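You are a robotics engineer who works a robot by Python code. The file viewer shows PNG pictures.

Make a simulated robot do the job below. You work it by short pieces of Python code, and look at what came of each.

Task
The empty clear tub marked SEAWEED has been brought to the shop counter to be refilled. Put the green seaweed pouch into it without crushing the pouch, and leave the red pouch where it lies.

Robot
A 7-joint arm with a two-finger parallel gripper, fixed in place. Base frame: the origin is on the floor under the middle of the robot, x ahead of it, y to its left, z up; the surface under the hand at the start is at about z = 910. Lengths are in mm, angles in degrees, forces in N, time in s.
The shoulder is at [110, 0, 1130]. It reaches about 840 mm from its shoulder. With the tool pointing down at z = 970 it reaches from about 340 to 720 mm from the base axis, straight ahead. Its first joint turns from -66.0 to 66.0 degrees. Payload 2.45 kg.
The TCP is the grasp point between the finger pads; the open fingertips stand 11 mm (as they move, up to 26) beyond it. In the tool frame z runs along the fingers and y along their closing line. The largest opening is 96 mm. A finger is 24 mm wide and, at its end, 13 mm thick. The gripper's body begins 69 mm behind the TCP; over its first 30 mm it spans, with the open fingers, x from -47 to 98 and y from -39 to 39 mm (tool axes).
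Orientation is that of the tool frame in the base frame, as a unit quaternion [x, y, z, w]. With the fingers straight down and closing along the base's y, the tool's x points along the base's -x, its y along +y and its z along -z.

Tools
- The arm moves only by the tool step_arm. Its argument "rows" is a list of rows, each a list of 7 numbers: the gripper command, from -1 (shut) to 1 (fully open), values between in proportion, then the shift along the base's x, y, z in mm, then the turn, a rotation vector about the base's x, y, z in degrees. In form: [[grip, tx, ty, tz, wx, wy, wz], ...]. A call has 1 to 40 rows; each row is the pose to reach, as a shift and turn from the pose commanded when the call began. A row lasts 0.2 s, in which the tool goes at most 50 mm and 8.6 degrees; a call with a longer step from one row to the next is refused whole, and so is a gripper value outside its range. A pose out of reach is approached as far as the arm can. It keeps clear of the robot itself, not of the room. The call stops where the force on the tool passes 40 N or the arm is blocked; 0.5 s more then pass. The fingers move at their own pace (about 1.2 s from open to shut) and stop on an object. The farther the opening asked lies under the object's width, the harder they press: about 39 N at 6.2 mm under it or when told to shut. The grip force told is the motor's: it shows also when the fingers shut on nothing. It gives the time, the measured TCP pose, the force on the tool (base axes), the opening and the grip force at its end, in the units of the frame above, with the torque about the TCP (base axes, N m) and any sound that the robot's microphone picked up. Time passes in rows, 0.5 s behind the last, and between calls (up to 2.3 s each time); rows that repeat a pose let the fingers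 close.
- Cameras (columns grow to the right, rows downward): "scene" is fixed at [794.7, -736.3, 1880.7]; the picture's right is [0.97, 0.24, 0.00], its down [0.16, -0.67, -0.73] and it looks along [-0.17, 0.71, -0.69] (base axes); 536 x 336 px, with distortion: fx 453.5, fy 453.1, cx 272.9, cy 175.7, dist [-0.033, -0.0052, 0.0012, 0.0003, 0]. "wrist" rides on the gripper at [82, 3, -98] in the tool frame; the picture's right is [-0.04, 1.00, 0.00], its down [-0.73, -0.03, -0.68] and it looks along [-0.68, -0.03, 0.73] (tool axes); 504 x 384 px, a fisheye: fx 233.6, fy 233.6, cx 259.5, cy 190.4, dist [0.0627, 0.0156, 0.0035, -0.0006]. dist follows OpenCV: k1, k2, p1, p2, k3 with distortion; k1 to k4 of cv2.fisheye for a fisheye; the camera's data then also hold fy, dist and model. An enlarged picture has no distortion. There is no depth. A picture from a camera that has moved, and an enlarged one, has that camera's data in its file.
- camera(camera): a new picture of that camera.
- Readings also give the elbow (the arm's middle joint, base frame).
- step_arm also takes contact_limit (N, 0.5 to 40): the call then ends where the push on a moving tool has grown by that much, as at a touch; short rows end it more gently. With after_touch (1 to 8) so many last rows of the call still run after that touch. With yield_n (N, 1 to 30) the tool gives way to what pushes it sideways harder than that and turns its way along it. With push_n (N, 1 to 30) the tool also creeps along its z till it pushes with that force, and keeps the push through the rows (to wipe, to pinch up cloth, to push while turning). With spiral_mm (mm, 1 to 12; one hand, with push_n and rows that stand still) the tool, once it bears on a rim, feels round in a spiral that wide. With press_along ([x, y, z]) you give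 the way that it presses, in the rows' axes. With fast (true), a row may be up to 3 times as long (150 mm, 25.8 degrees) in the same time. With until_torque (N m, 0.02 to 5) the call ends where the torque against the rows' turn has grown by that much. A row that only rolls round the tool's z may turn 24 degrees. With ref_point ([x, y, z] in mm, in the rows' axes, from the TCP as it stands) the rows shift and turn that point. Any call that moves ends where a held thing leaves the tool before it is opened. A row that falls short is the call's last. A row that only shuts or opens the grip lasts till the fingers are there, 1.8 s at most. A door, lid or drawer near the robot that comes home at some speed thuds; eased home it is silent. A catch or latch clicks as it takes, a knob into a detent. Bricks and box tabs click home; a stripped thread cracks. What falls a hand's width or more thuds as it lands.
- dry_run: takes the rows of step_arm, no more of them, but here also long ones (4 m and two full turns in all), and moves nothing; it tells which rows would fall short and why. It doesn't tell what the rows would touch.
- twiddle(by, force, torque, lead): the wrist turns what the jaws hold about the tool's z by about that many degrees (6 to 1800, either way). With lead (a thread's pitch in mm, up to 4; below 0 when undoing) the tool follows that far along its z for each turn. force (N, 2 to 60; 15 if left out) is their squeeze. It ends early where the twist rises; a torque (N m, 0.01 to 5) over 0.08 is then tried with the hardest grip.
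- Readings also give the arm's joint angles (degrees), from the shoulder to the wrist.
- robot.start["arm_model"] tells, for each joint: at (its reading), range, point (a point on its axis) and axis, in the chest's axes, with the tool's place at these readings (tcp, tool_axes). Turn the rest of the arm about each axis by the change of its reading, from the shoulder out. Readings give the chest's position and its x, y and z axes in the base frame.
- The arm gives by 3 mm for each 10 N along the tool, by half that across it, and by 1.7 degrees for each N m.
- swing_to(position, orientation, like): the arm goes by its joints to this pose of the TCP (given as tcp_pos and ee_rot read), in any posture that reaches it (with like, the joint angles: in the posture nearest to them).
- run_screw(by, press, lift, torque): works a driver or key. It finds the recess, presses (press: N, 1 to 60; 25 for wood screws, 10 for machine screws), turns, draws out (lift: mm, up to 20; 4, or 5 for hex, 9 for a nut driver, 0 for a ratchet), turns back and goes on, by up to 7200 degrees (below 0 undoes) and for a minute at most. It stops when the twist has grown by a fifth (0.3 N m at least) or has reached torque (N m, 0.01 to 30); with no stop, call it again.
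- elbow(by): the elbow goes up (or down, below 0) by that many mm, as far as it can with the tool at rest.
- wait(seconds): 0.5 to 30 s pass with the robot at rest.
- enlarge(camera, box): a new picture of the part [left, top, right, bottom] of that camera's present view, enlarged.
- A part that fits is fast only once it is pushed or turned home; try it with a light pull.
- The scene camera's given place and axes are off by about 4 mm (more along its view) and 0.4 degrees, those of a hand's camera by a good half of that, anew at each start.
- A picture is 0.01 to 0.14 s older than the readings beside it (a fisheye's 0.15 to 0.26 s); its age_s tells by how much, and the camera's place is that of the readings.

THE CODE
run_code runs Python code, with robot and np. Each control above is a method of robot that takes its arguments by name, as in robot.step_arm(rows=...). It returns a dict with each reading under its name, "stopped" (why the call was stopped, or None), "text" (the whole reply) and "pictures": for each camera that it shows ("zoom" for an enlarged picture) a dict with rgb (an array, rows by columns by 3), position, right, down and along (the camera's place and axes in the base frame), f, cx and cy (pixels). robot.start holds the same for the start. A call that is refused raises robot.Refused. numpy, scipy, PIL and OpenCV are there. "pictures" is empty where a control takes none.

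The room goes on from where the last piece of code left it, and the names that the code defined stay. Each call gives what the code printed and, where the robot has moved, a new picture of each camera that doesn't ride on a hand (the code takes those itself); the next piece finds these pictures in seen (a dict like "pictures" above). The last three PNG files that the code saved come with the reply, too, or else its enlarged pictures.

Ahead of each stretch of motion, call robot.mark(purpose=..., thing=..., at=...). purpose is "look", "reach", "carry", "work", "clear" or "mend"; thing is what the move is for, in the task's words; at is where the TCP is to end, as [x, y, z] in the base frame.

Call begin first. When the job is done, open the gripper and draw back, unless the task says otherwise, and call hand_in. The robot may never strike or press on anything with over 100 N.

Request:
begin()

```text
The code runs in /workdir/runs/start0.
time_s: 0.0
tcp_pos: [436.4, 121.6, 1293.2]
ee_rot: [0.001, 1.0, 0.0, -0.001]
ft_force: [-1.0, -0.3, -0.4]
moment: [0.0, 0.0, 0.0]
grip_width: 96.1
finger_force: 0.1
joint angles: [-21.3, 5.2, -0.9, 78.2, 0.1, 96.6, 20.4]
elbow: [162.9, 19.5, 1450.0]
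chest position: [110.4, 0.0, 1130.3]
chest axes: [[1.0, -0.0004, 0.0], [0.0004, 1.0, 0.0], [0.0, 0.0, 1.0]]
at 0 s; pictures: scene
```

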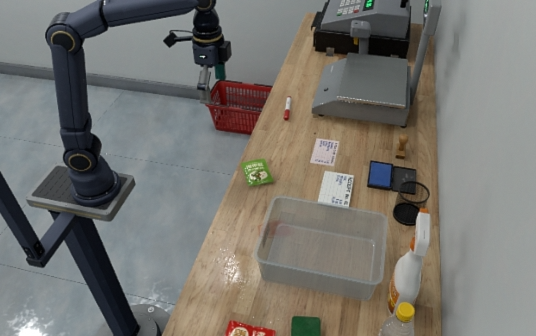

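```python
from PIL import Image
print(robot.start.keys())
print(robot.start['arm_model'])
s=robot.camera(camera='scene')['pictures']['scene']
print({k:v for k,v in s.items() if k!='rgb'})
Image.fromarray(s['rgb']).resize((1608,1008),Image.LANCZOS).save('s.png')
z=robot.enlarge(camera='scene',box=[210,135,310,210])['pictures']['zoom']
print({k:v for k,v in z.items() if k!='rgb'}, z['rgb'].shape)
Image.fromarray(z['rgb']).save('z1.png')
w=robot.camera(camera='wrist')['pictures']['wrist']
print({k:v for k,v in w.items() if k!='rgb'})
Image.fromarray(w['rgb']).resize((1008,768),Image.LANCZOS).save('w.png')
```

```text
dict_keys(['stopped', 'text', 'time_s', 'tcp_pos', 'ee_rot', 'ft_force', 'moment', 'grip_width', 'finger_force', 'joint angles', 'elbow', 'chest position', 'chest axes', 'pictures', 'arm_model'])
{'at': [-21.29, 5.21, -0.89, 78.18, 0.08, 96.61, 20.44], 'range': [[-64.0, 64.0], [-84.0, 118.0], [-147.0, 147.0], [2.0, 147.0], [-164.0, 164.0], [-115.0, 115.0], [-172.0, 172.0]], 'point': [[0.0, 0.0, -116.0], [0.0, 0.0, 0.0], [8.2, 3.2, 96.3], [53.2, 20.3, 318.5], [138.8, 52.2, 357.1], [327.2, 122.3, 380.4], [327.2, 122.3, 315.4]], 'axis': [[0.0, 0.0, -1.0], [-0.3631, 0.9318, 0.0], [0.0845, 0.0329, 0.9959], [-0.3486, 0.9373, -0.0014], [0.931, 0.3464, 0.1152], [-0.3487, 0.9372, -0.0001], [0.0, -0.0001, -1.0]], 'slides': [False, False, False, False, False, False, False], 'tcp': [327.2, 122.3, 163.8], 'tool_axes': [[-1.0, 0.0005, 0.0], [0.0005, 1.0, -0.0001], [0.0, -0.0001, -1.0]]}
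{'position': array([ 794.7, -736.3, 1880.7]), 'right': array([0.9718, 0.236 , 0.    ]), 'down': array([ 0.1619, -0.6669, -0.7273]), 'along': array([-0.1716,  0.7068, -0.6863]), 'f': 453.5, 'cx': 272.9, 'cy': 175.7, 'fy': 453.1, 'dist': array([-0.033 , -0.0052,  0.0012,  0.0003,  0.    ]), 'model': 'radial', 'age_s': 0.021}
{'position': array([ 794.7, -736.3, 1880.7]), 'right': array([0.9718, 0.236 , 0.    ]), 'down': array([ 0.1619, -0.6669, -0.7273]), 'along': array([-0.1716,  0.7068, -0.6863]), 'f': 2001.9, 'cx': 325.0, 'cy': 180.2, 'age_s': 0.021} (332, 536, 3)
{'position': array([ 353.8,  126.1, 1390.9]), 'right': array([ 4.110e-02,  9.992e-01, -7.000e-04]), 'down': array([ 0.7331, -0.0296,  0.6795]), 'along': array([ 0.6789, -0.0284, -0.7336]), 'f': 233.6, 'cx': 259.5, 'cy': 190.4, 'fy': 233.6, 'dist': array([ 0.0627,  0.0156,  0.0035, -0.0006]), 'model': 'fisheye', 'age_s': 0.207}
at 0 s; pictures: s.png, z1.png, w.png
```

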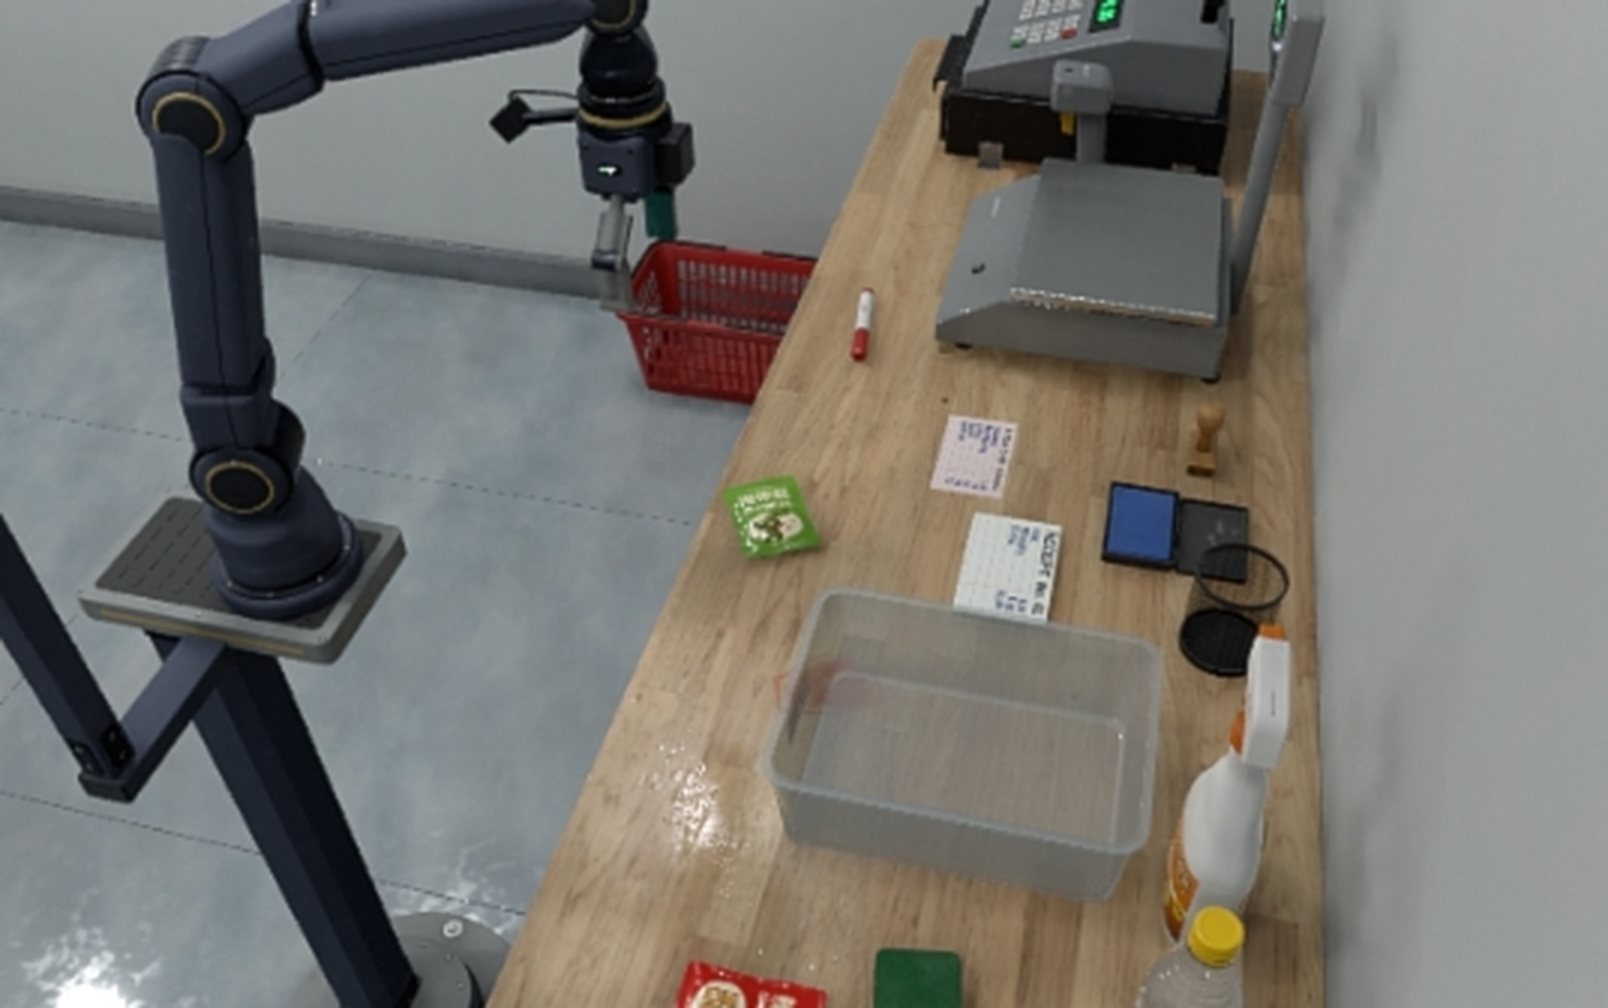

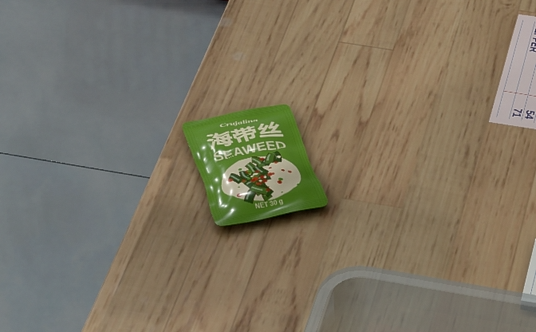

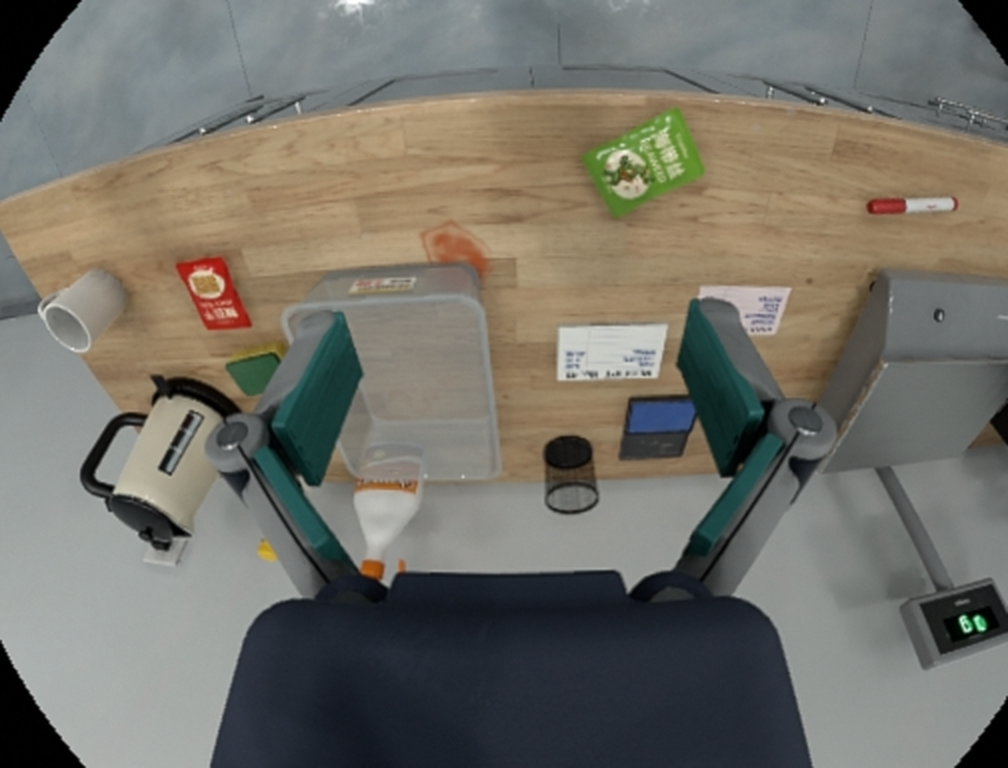

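```python
def show(p,name,sc=2):
    im=Image.fromarray(p['rgb']); im.resize((im.width*sc,im.height*sc),Image.LANCZOS).save(name)
def info(p): return {k:v for k,v in p.items() if k!='rgb'}, p['rgb'].shape
zs=robot.enlarge(camera='scene',box=[225,150,295,194])['pictures']['zoom']; show(zs,'a.png'); print(info(zs))
zw=robot.enlarge(camera='wrist',box=[275,40,371,120])['pictures']['zoom']; show(zw,'b.png'); print(info(zw))
zt=robot.enlarge(camera='wrist',box=[120,110,280,250])['pictures']['zoom']; show(zt,'c.png'); print(info(zt))
```

```text
({'position': array([ 794.7, -736.3, 1880.7]), 'right': array([0.9718, 0.236 , 0.    ]), 'down': array([ 0.1619, -0.6669, -0.7273]), 'along': array([-0.1716,  0.7068, -0.6863]), 'f': 3411.1, 'cx': 364.8, 'cy': 193.8, 'age_s': 0.021}, (332, 536, 3))
({'position': array([ 353.8,  126.1, 1390.9]), 'right': array([ 4.110e-02,  9.992e-01, -7.000e-04]), 'down': array([ 0.7331, -0.0296,  0.6795]), 'along': array([ 0.6789, -0.0284, -0.7336]), 'f': 992.6, 'cx': -67.7, 'cy': 790.6, 'age_s': 0.207}, (504, 504, 3))
({'position': array([ 353.8,  126.1, 1390.9]), 'right': array([ 4.110e-02,  9.992e-01, -7.000e-04]), 'down': array([ 0.7331, -0.0296,  0.6795]), 'along': array([ 0.6789, -0.0284, -0.7336]), 'f': 650.5, 'cx': 444.8, 'cy': 286.5, 'age_s': 0.207}, (504, 504, 3))
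at 0 s; pictures: a.png, b.png, c.png
```

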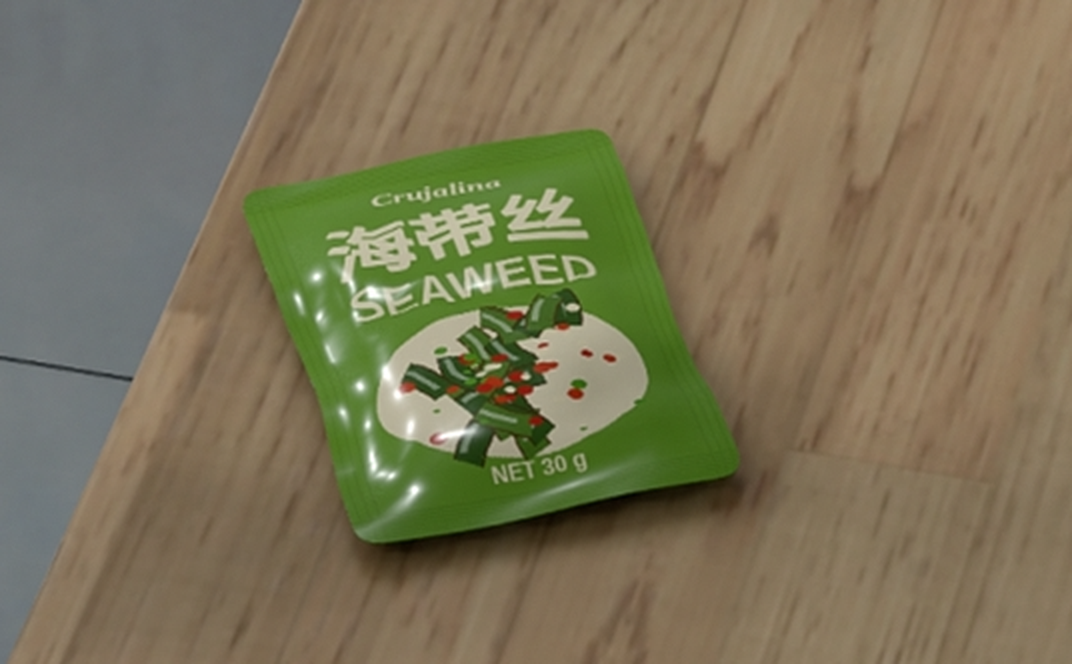

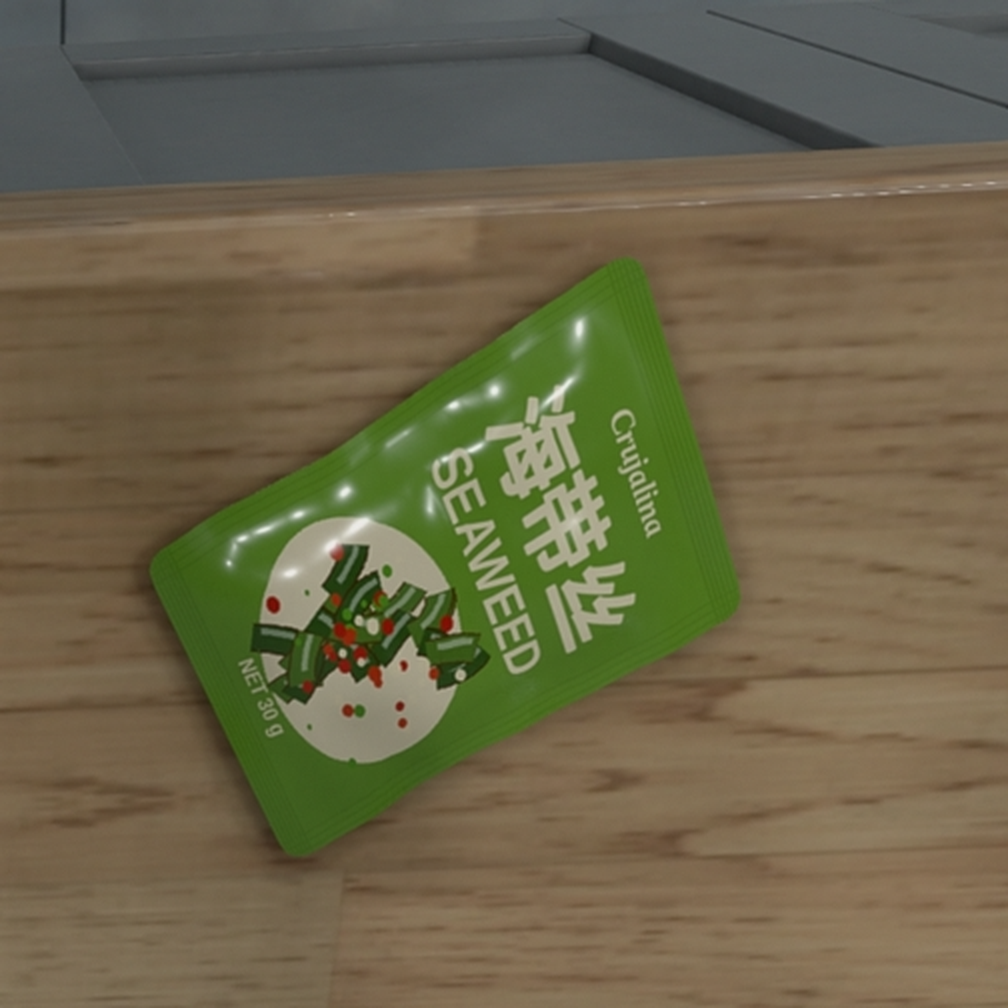

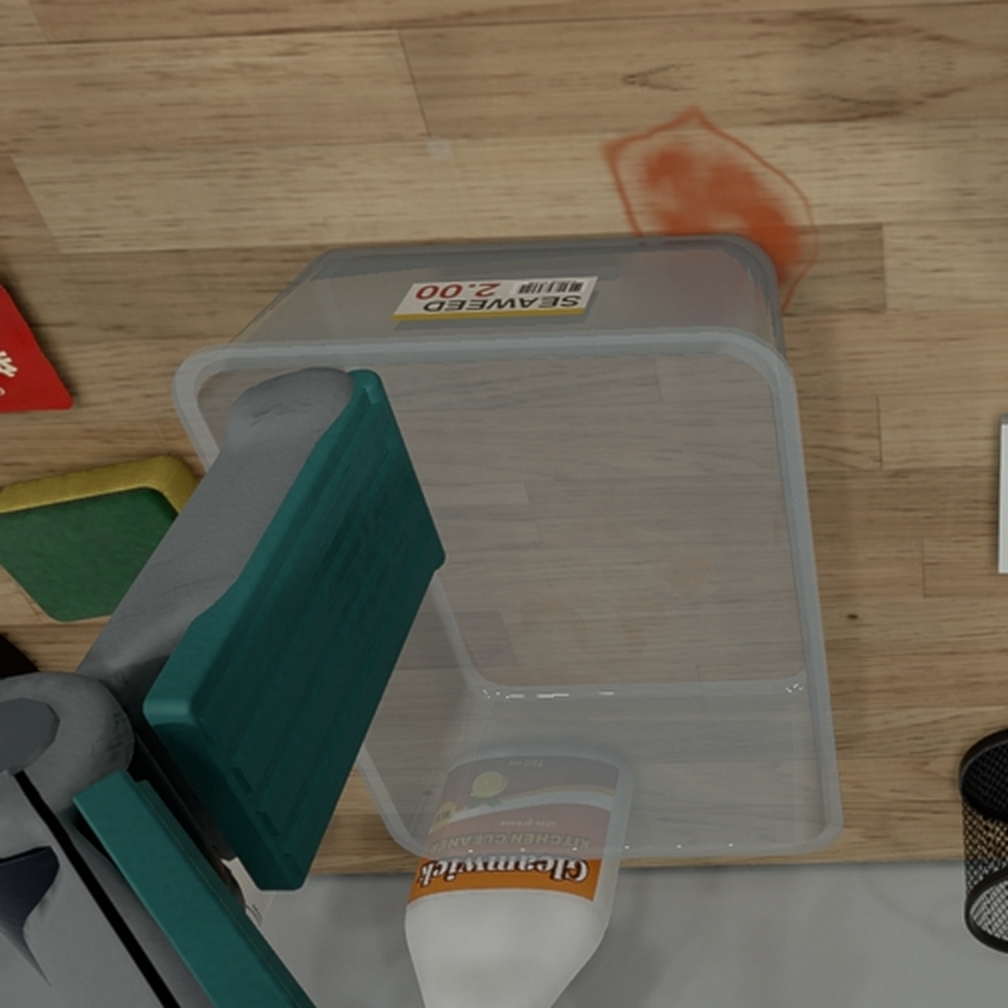

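```python
def ray(p,u,v):
    d=p['along']+p['right']*(u-p['cx'])/p['f']+p['down']*(v-p['cy'])/p['f']
    return np.array(p['position'],float), d/np.linalg.norm(d)
def r2(p,u,v,sc=2): return ray(p,(u+0.5)/sc-0.5,(v+0.5)/sc-0.5)
def onz(r,z):
    o,d=r; return o+d*(z-o[2])/d[2]
def tri(*rs):
    A=np.zeros((3,3));b=np.zeros(3)
    for o,d in rs:
        M=np.eye(3)-np.outer(d,d);A+=M;b+=M@o
    x=np.linalg.solve(A,b)
    return x,[round(float(np.linalg.norm(np.cross(x-o,d))),1) for o,d in rs]
np.set_printoptions(precision=1,suppress=True)
pairs={'TL':((241,192),(634,250)),'TR':((606,125),(744,609)),'BR':((742,474),(290,863)),'BL':((361,547),(146,563)),
 'dot1':((575,394),(347,710)),'dot2':((609,358),(402,722)),'dotgreen':((440,351),(386,570)),'white':((573,307),(461,675)),'reddot':((437,439),(272,604)),
 'woodjoint':((205,317),(478,213)),'joint2':((802,450),(345,876))}
for k,(a,b) in pairs.items():
    print(k,tri(r2(zs,*a),r2(zw,*b)), onz(r2(zs,*a),915), onz(r2(zw,*b),915))
zt2=robot.enlarge(camera='scene',box=[235,185,415,310])['pictures']['zoom']; show(zt2,'a.png'); print(info(zt2))
```

```text
TL (array([437.8, 278. , 924.5]), [5.3, 5.3]) [437.8 292.8 915. ] [435.  277.5 915. ]
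TR (array([506.9, 318.8, 921.7]), [5.5, 5.5]) [507.9 332.1 915. ] [504.5 317.2 915. ]
BR (array([560.3, 223.2, 921.2]), [4.6, 4.6]) [561.6 234.1 915. ] [558.9 221.4 915. ]
BL (array([491.2, 184.2, 922.6]), [4.6, 4.6]) [492.  195.4 915. ] [489.5 182.5 915. ]
dot1 (array([523. , 231.5, 927.4]), [5.1, 5.1]) [522.6 249.  915. ] [523.  230.8 915. ]
dot2 (array([526.7, 244.7, 926. ]), [5.1, 5.1]) [526.7 261.2 915. ] [526.3 244.  915. ]
dotgreen (array([493.3, 235.8, 929. ]), [5.1, 5.1]) [492.1 254.9 915. ] [493.1 235.8 915. ]
white (array([516.2, 256. , 927.8]), [5.1, 5.1]) [515.5 274.5 915. ] [516.2 256.  915. ]
reddot (array([499.3, 211.9, 928.1]), [4.9, 4.9]) [498.5 229.3 915. ] [499.1 211.2 915. ]
woodjoint (array([434.7, 250.8, 911.3]), [8.0, 8.0]) [441.7 253.4 915. ] [427.5 245.  915. ]
joint2 (array([568.3, 239.4, 913.7]), [5.6, 5.6]) [571.9 243.8 915. ] [562.8 235.2 915. ]
({'position': array([ 794.7, -736.3, 1880.7]), 'right': array([1. , 0.2, 0. ]), 'down': array([ 0.2, -0.7, -0.7]), 'along': array([-0.2,  0.7, -0.7]), 'f': 1196.4, 'cx': 129.5, 'cy': -24.5, 'age_s': 0.021}, (332, 536, 3))
at 0 s; pictures: a.png
```

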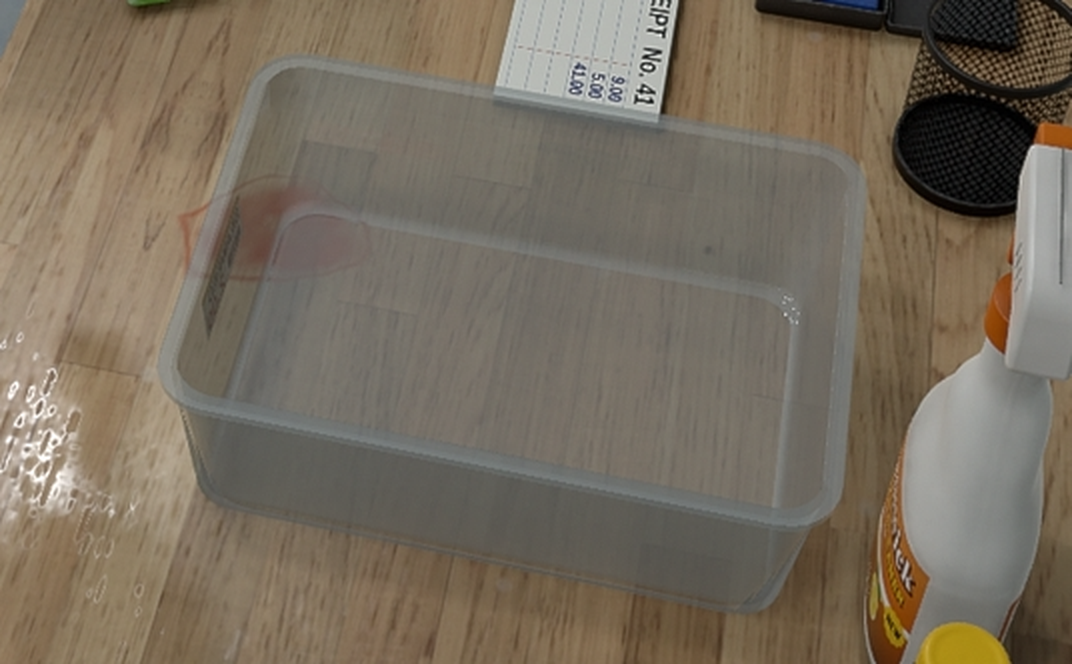

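```python
np.set_printoptions(precision=2,suppress=True)
pairs={'rimNL':((270,62),(780,348)),'rimFL':((856,157),(835,843)),'rimNR':((166,395),(180,362)),'rimFR':((826,520),(405,848)),
'knot':((709,250),(853,617)),'stain':((178,217),(695,106)),'floorFL':((792,302),(797,686))}
for k,(a,b) in pairs.items():
    print(k,tri(r2(zt2,*a),r2(zt,*b)), onz(r2(zt2,*a),912), onz(r2(zt,*b),912))
zh=robot.enlarge(camera='scene',box=[130,10,290,110])['pictures']['zoom']; show(zh,'a.png'); print(info(zh))
def proj(p,X):
    d=np.array(X,float)-p['position']; z=d@p['along']
    return np.array([p['cx']+p['f']*(d@p['right'])/z,p['cy']+p['f']*(d@p['down'])/z])
t=np.array(robot.start['tcp_pos'])
for X in [t+[0,48,-11],t+[0,-48,-11],t+[0,-61,-11],w['position']]: print(X,proj(zh,X)*2+.5)
zf=robot.enlarge(camera='wrist',box=[100,100,430,300])['pictures']['zoom']; show(zf,'b.png'); print(info(zf))
for X in [t+[-12,48,-11],t+[12,48,-11],t+[-12,-48,-11],t+[12,-48,-11]]: print(X,proj(zf,X)*2+.5)
```

```text
rimNL (array([ 600.31,   79.19, 1011.43]), [2.2, 2.2]) [579.59 174.74 912.  ] [662.27  65.44 912.  ]
rimFL (array([ 890.01,   79.53, 1012.24]), [4.9, 4.9]) [904.1  180.13 912.  ] [1023.52   64.02  912.  ]
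rimNR (array([ 600.83, -129.72, 1009.14]), [4.1, 4.1]) [582.86 -59.16 912.  ] [ 658.78 -196.86  912.  ]
rimFR (array([ 887.5 , -132.86, 1013.05]), [7.3, 7.3]) [904.01 -54.99 912.  ] [1018.01 -204.45  912.  ]
knot (array([830.54,  89.88, 913.72]), [4.8, 4.8]) [833.54  96.4  912.  ] [826.89  87.1  912.  ]
stain (array([556.6 ,  46.71, 915.6 ]), [4.2, 4.2]) [558.86  52.76 912.  ] [554.29  44.   912.  ]
floorFL (array([873.89,  57.77, 922.19]), [5.5, 5.5]) [878.25  72.09 912.  ] [878.52  53.38 912.  ]
({'position': array([ 794.7, -736.3, 1880.7]), 'right': array([0.97, 0.24, 0.  ]), 'down': array([ 0.16, -0.67, -0.73]), 'along': array([-0.17,  0.71, -0.69]), 'f': 1479.3, 'cx': 475.1, 'cy': 546.4, 'age_s': 0.021}, (332, 536, 3))
[ 436.4  169.6 1282.2] [593.27 489.99]
[ 436.4   73.6 1282.2] [505.89 632.12]
[ 436.4   60.6 1282.2] [493.18 652.8 ]
[ 353.8  126.1 1390.9] [299.11 252.42]
({'position': array([ 353.8,  126.1, 1390.9]), 'right': array([ 0.04,  1.  , -0.  ]), 'down': array([ 0.73, -0.03,  0.68]), 'along': array([ 0.68, -0.03, -0.73]), 'f': 288.5, 'cx': 240.7, 'cy': 235.4, 'age_s': 0.207}, (504, 504, 3))
[ 424.4  169.6 1282.2] [693.84 364.55]
[ 448.4  169.6 1282.2] [673.64 447.86]
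[ 424.4   73.6 1282.2] [260.86 379.5 ]
[ 448.4   73.6 1282.2] [289.53 459.57]
at 0 s; pictures: a.png, b.png
```

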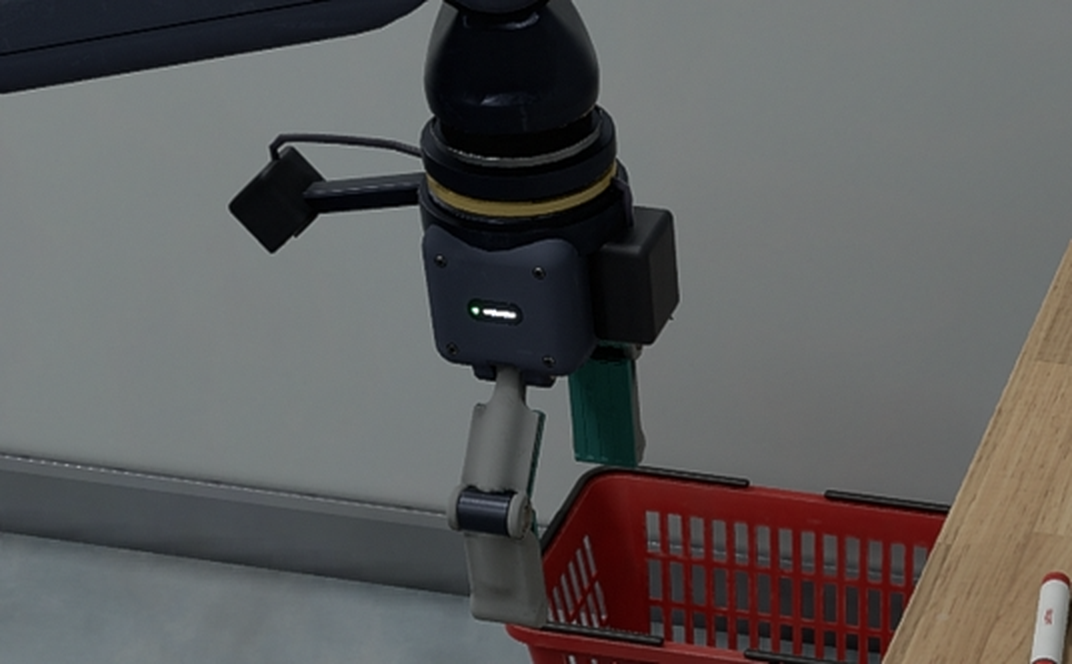

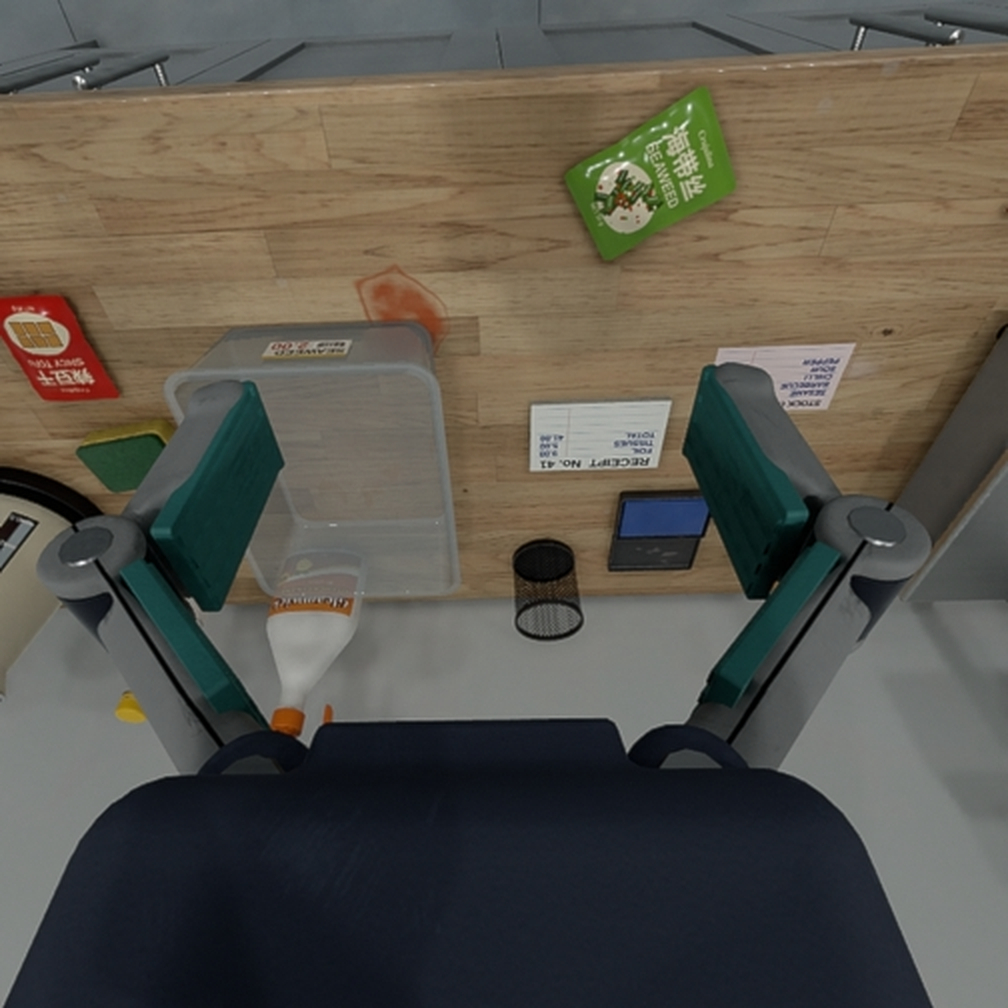

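```python
from scipy.spatial.transform import Rotation as R
st0=robot.start
ref0=robot.enlarge(camera='wrist',box=[250,35,390,175])['pictures']['zoom']
fl0=robot.enlarge(camera='wrist',box=[130,145,200,215])['pictures']['zoom']; show(fl0,'a.png'); print(info(fl0))
fr0=robot.enlarge(camera='wrist',box=[320,140,390,210])['pictures']['zoom']; show(fr0,'b.png'); print(info(fr0))
red0=robot.enlarge(camera='scene',box=[200,270,340,336])['pictures']['zoom']; show(red0,'c.png')
print(robot.dry_run(rows=[[1,61,128,-280,0,0,-60.5],[1,61,128,-363,0,0,-60.5],[1,61,128,-230,0,0,-60.5],[1,265,-148,-230,0,0,0],[1,265,-148,-358,0,0,0]])['text'])
```

```text
({'position': array([ 353.8,  126.1, 1390.9]), 'right': array([ 0.04,  1.  , -0.  ]), 'down': array([ 0.73, -0.03,  0.68]), 'along': array([ 0.68, -0.03, -0.73]), 'f': 1433.6, 'cx': 875.5, 'cy': 322.7, 'age_s': 0.207}, (504, 504, 3))
({'position': array([ 353.8,  126.1, 1390.9]), 'right': array([ 0.04,  1.  , -0.  ]), 'down': array([ 0.73, -0.03,  0.68]), 'along': array([ 0.68, -0.03, -0.73]), 'f': 1423.1, 'cx': -375.8, 'cy': 356.4, 'age_s': 0.207}, (504, 504, 3))
every row is in reach
at 0 s; pictures: scene, a.png, b.png, c.png
```

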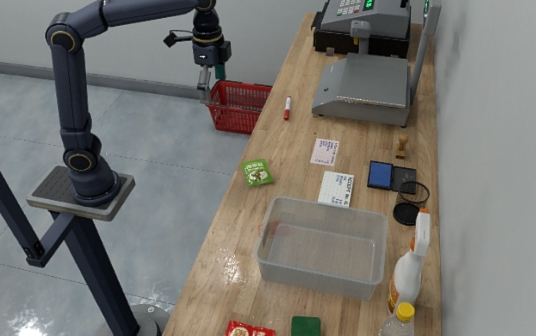

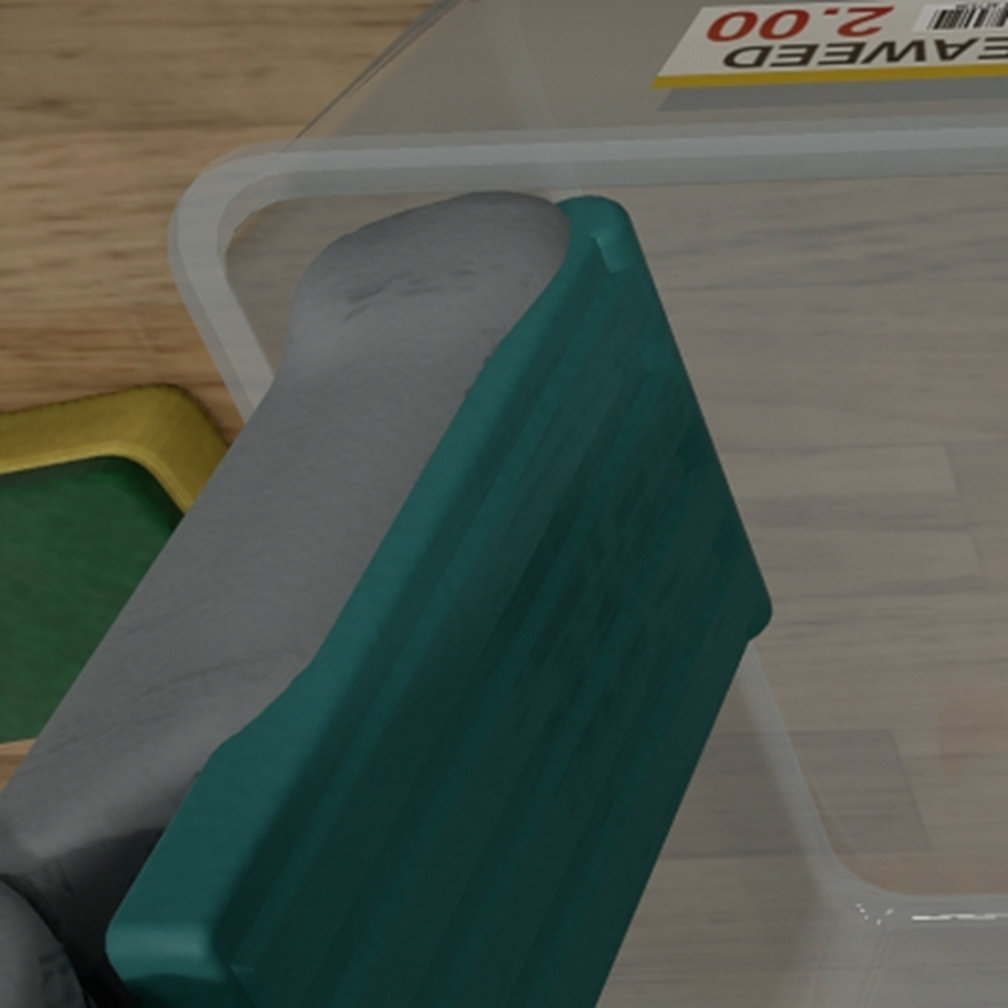

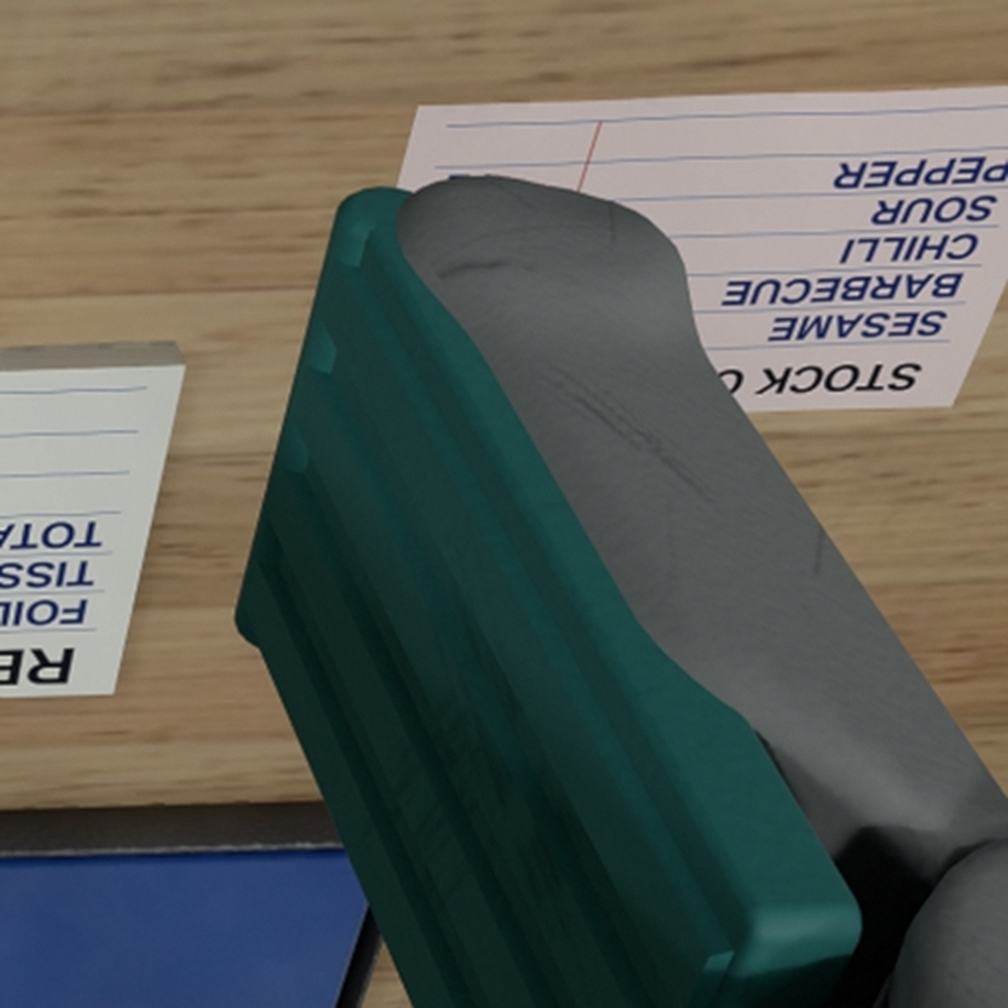

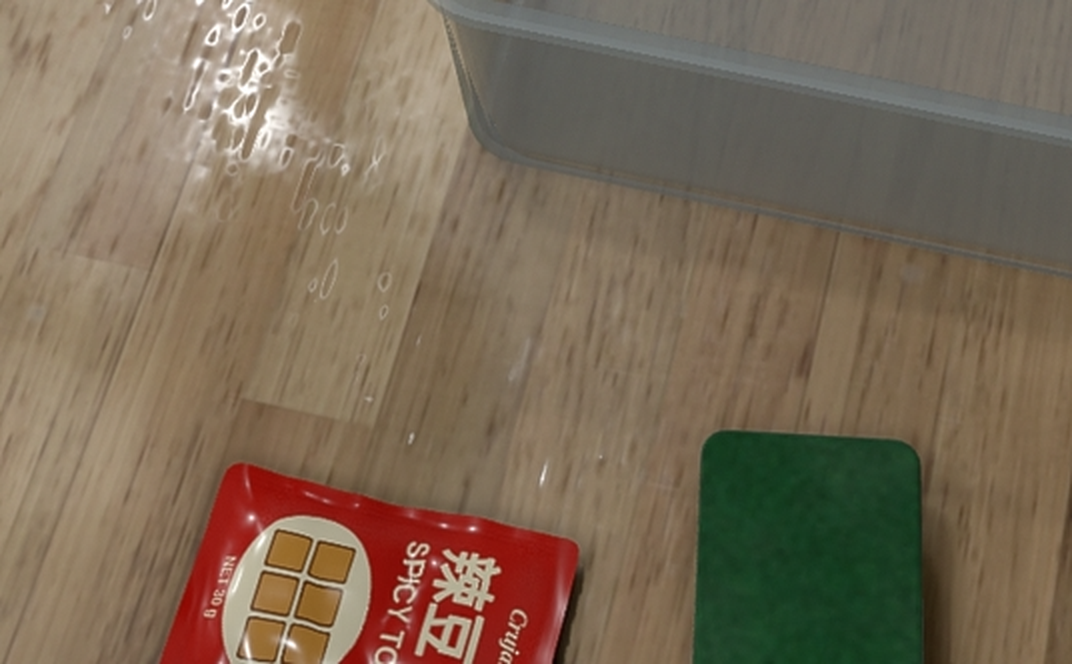

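```python
def g(wd): return float(wd/48.0-1)
def ss(s): return 3*s*s-2*s**3
cmd=np.array(st0['tcp_pos'],float); yaw=0.0
def line(to,dyaw,n,grip,**kw):
    global cmd,yaw
    d=np.array(to,float)-cmd
    rows=[[grip,*(d*ss((i+1)/n)).tolist(),0,0,dyaw*ss((i+1)/n)] for i in range(n)]
    r=robot.step_arm(rows=rows,**kw)
    cmd=np.array(to,float); yaw+=dyaw
    print(r['text']); return r
robot.mark(purpose='reach',thing='green seaweed pouch',at=[497,250,932])
r1=line([497,249.7,985],-60.5,13,1)
w1=robot.camera(camera='wrist')['pictures']['wrist']; show(w1,'a.png')
ref1=robot.enlarge(camera='wrist',box=[160,40,350,230])['pictures']['zoom']; show(ref1,'b.png'); print(info(ref1))
```

```text
time_s: 3.0
tcp_pos: [498.3, 251.0, 985.8]
ee_rot: [0.504, 0.864, -0.002, 0.001]
ft_force: [-0.3, 0.3, 0.5]
moment: [0.02, 0.03, 0.0]
grip_width: 96.1
finger_force: 0.0
joint angles: [-36.3, 37.1, -4.7, 92.7, 3.4, 50.5, 90.9]
elbow: [284.1, 125.9, 1369.2]
joints allow a turn about the tool's z of: [100.0, -310.0]
chest position: [110.4, 0.0, 1130.3]
chest axes: [[1.0, 0.0, 0.0], [0.0, 1.0, 0.0], [0.0, 0.0, 1.0]]
({'position': array([ 459.5,  325.7, 1081.9]), 'right': array([ 0.89,  0.46, -0.  ]), 'down': array([ 0.34, -0.65,  0.68]), 'along': array([ 0.31, -0.61, -0.73]), 'f': 523.7, 'cx': 264.9, 'cy': 405.1, 'age_s': 0.221}, (504, 504, 3))
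at 3 s; pictures: scene, a.png, b.png
```

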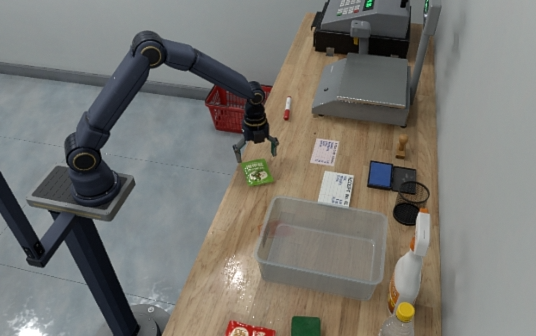

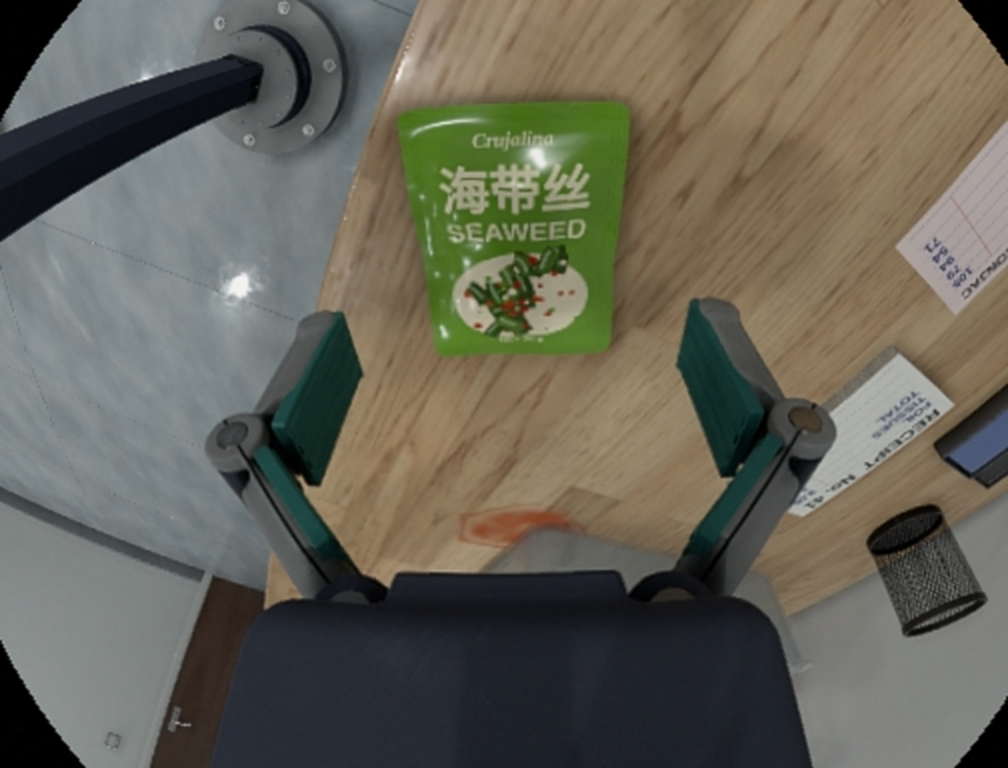

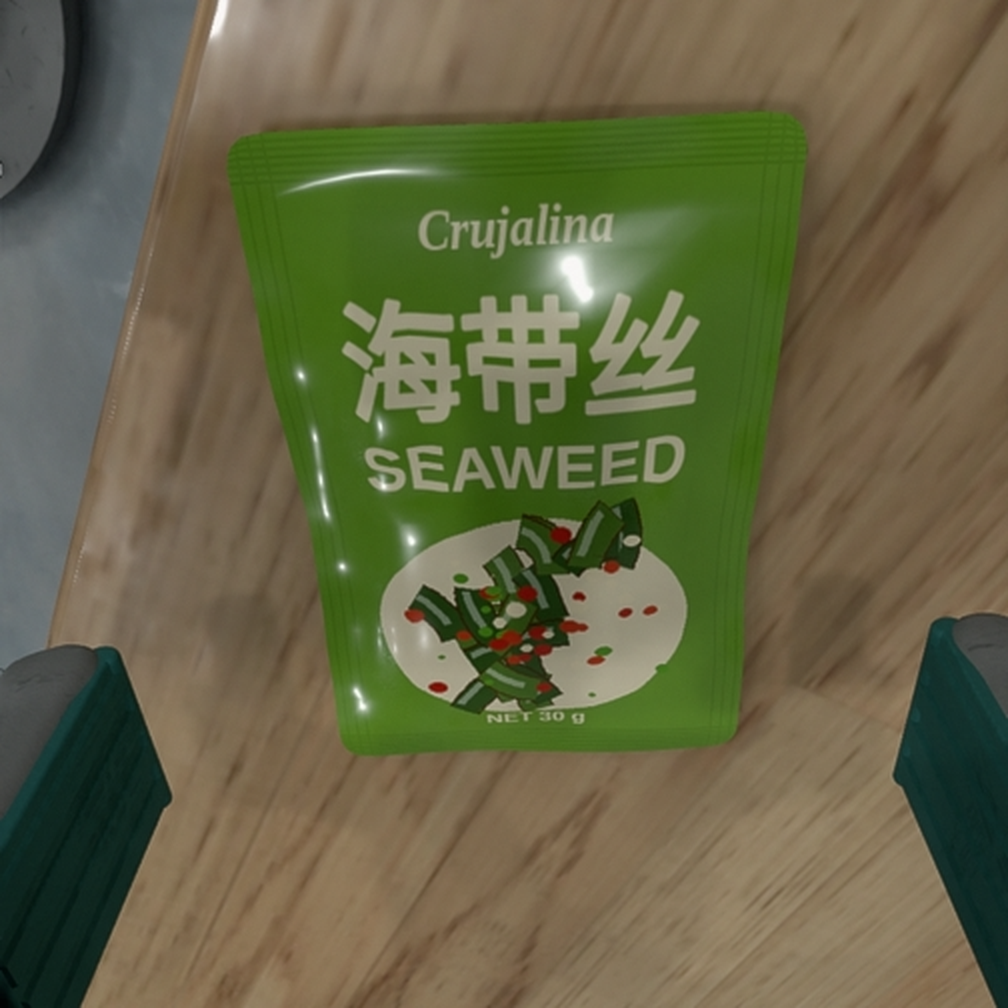

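```python
import cv2
P={'TL':((241,192),(634,250),(225,134)),'TR':((606,125),(744,609),(809,111)),'BR':((742,474),(290,863),(737,746)),'BL':((361,547),(146,563),(344,757)),
 'dot1':((575,394),(347,710),(596,660)),'dot2':((609,358),(402,722),(650,610)),'dotgreen':((440,351),(386,570),(461,578)),'white':((573,307),(461,675),(632,541)),'reddot':((437,439),(272,604),(438,687))}
for k,(a,b,c) in P.items():
    print(k,'w0w1',tri(r2(zw,*b),r2(ref1,*c)),'sw1',tri(r2(zs,*a),r2(ref1,*c)))
wide1=robot.enlarge(camera='wrist',box=[170,10,430,270])['pictures']['zoom']
sc1=robot.enlarge(camera='scene',box=[215,125,335,200])['pictures']['zoom']; show(sc1,'b.png')
def ortho(p,z,x0=420,x1=640,y0=130,y1=370,s=3):
    xs=np.arange(x0,x1,1/s); ys=np.arange(y1,y0,-1/s)
    X,Y=np.meshgrid(xs,ys); D=np.stack([X,Y,np.full_like(X,z)],-1)-p['position']
    zz=D@p['along']; u=p['cx']+p['f']*(D@p['right'])/zz; v=p['cy']+p['f']*(D@p['down'])/zz
    return cv2.remap(p['rgb'],u.astype(np.float32),v.astype(np.float32),cv2.INTER_CUBIC)
Image.fromarray(np.hstack([ortho(p,911) for p in (ref0,wide1,sc1)])).save('a.png')
print(w1['position'],ref1['position'],wide1['position'])
```

```text
TL w0w1 (array([435.62, 278.82, 910.97]), [0.1, 0.1]) sw1 (array([439.26, 282.92, 924.28]), [1.9, 1.9])
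TR w0w1 (array([505.62, 318.39, 912.14]), [0.2, 0.2]) sw1 (array([506.8 , 320.6 , 922.81]), [4.2, 4.2])
BR w0w1 (array([560.37, 221.91, 913.32]), [0.7, 0.7]) sw1 (array([560.29, 226.89, 919.97]), [3.1, 3.1])
BL w0w1 (array([489.43, 182.51, 914.59]), [0.1, 0.1]) sw1 (array([491.  , 188.98, 921.03]), [3.0, 3.0])
dot1 w0w1 (array([522.13, 230.13, 918.33]), [0.3, 0.3]) sw1 (array([522.73, 235.75, 926.23]), [3.4, 3.4])
dot2 w0w1 (array([525.84, 243.5 , 917.12]), [0.3, 0.3]) sw1 (array([526.44, 248.62, 925.14]), [3.6, 3.6])
dotgreen w0w1 (array([492.14, 234.8 , 919.07]), [0.2, 0.2]) sw1 (array([493.4 , 240.62, 928.01]), [2.9, 2.9])
white w0w1 (array([515.06, 254.87, 919.3 ]), [0.3, 0.3]) sw1 (array([516.  , 259.54, 927.43]), [3.6, 3.6])
reddot w0w1 (array([498.38, 210.6 , 918.14]), [0.2, 0.2]) sw1 (array([499.33, 217.13, 926.32]), [2.8, 2.8])
[ 459.5  325.7 1081.9] [ 459.5  325.7 1081.9] [ 459.5  325.7 1081.9]
at 3 s; pictures: b.png, a.png
```

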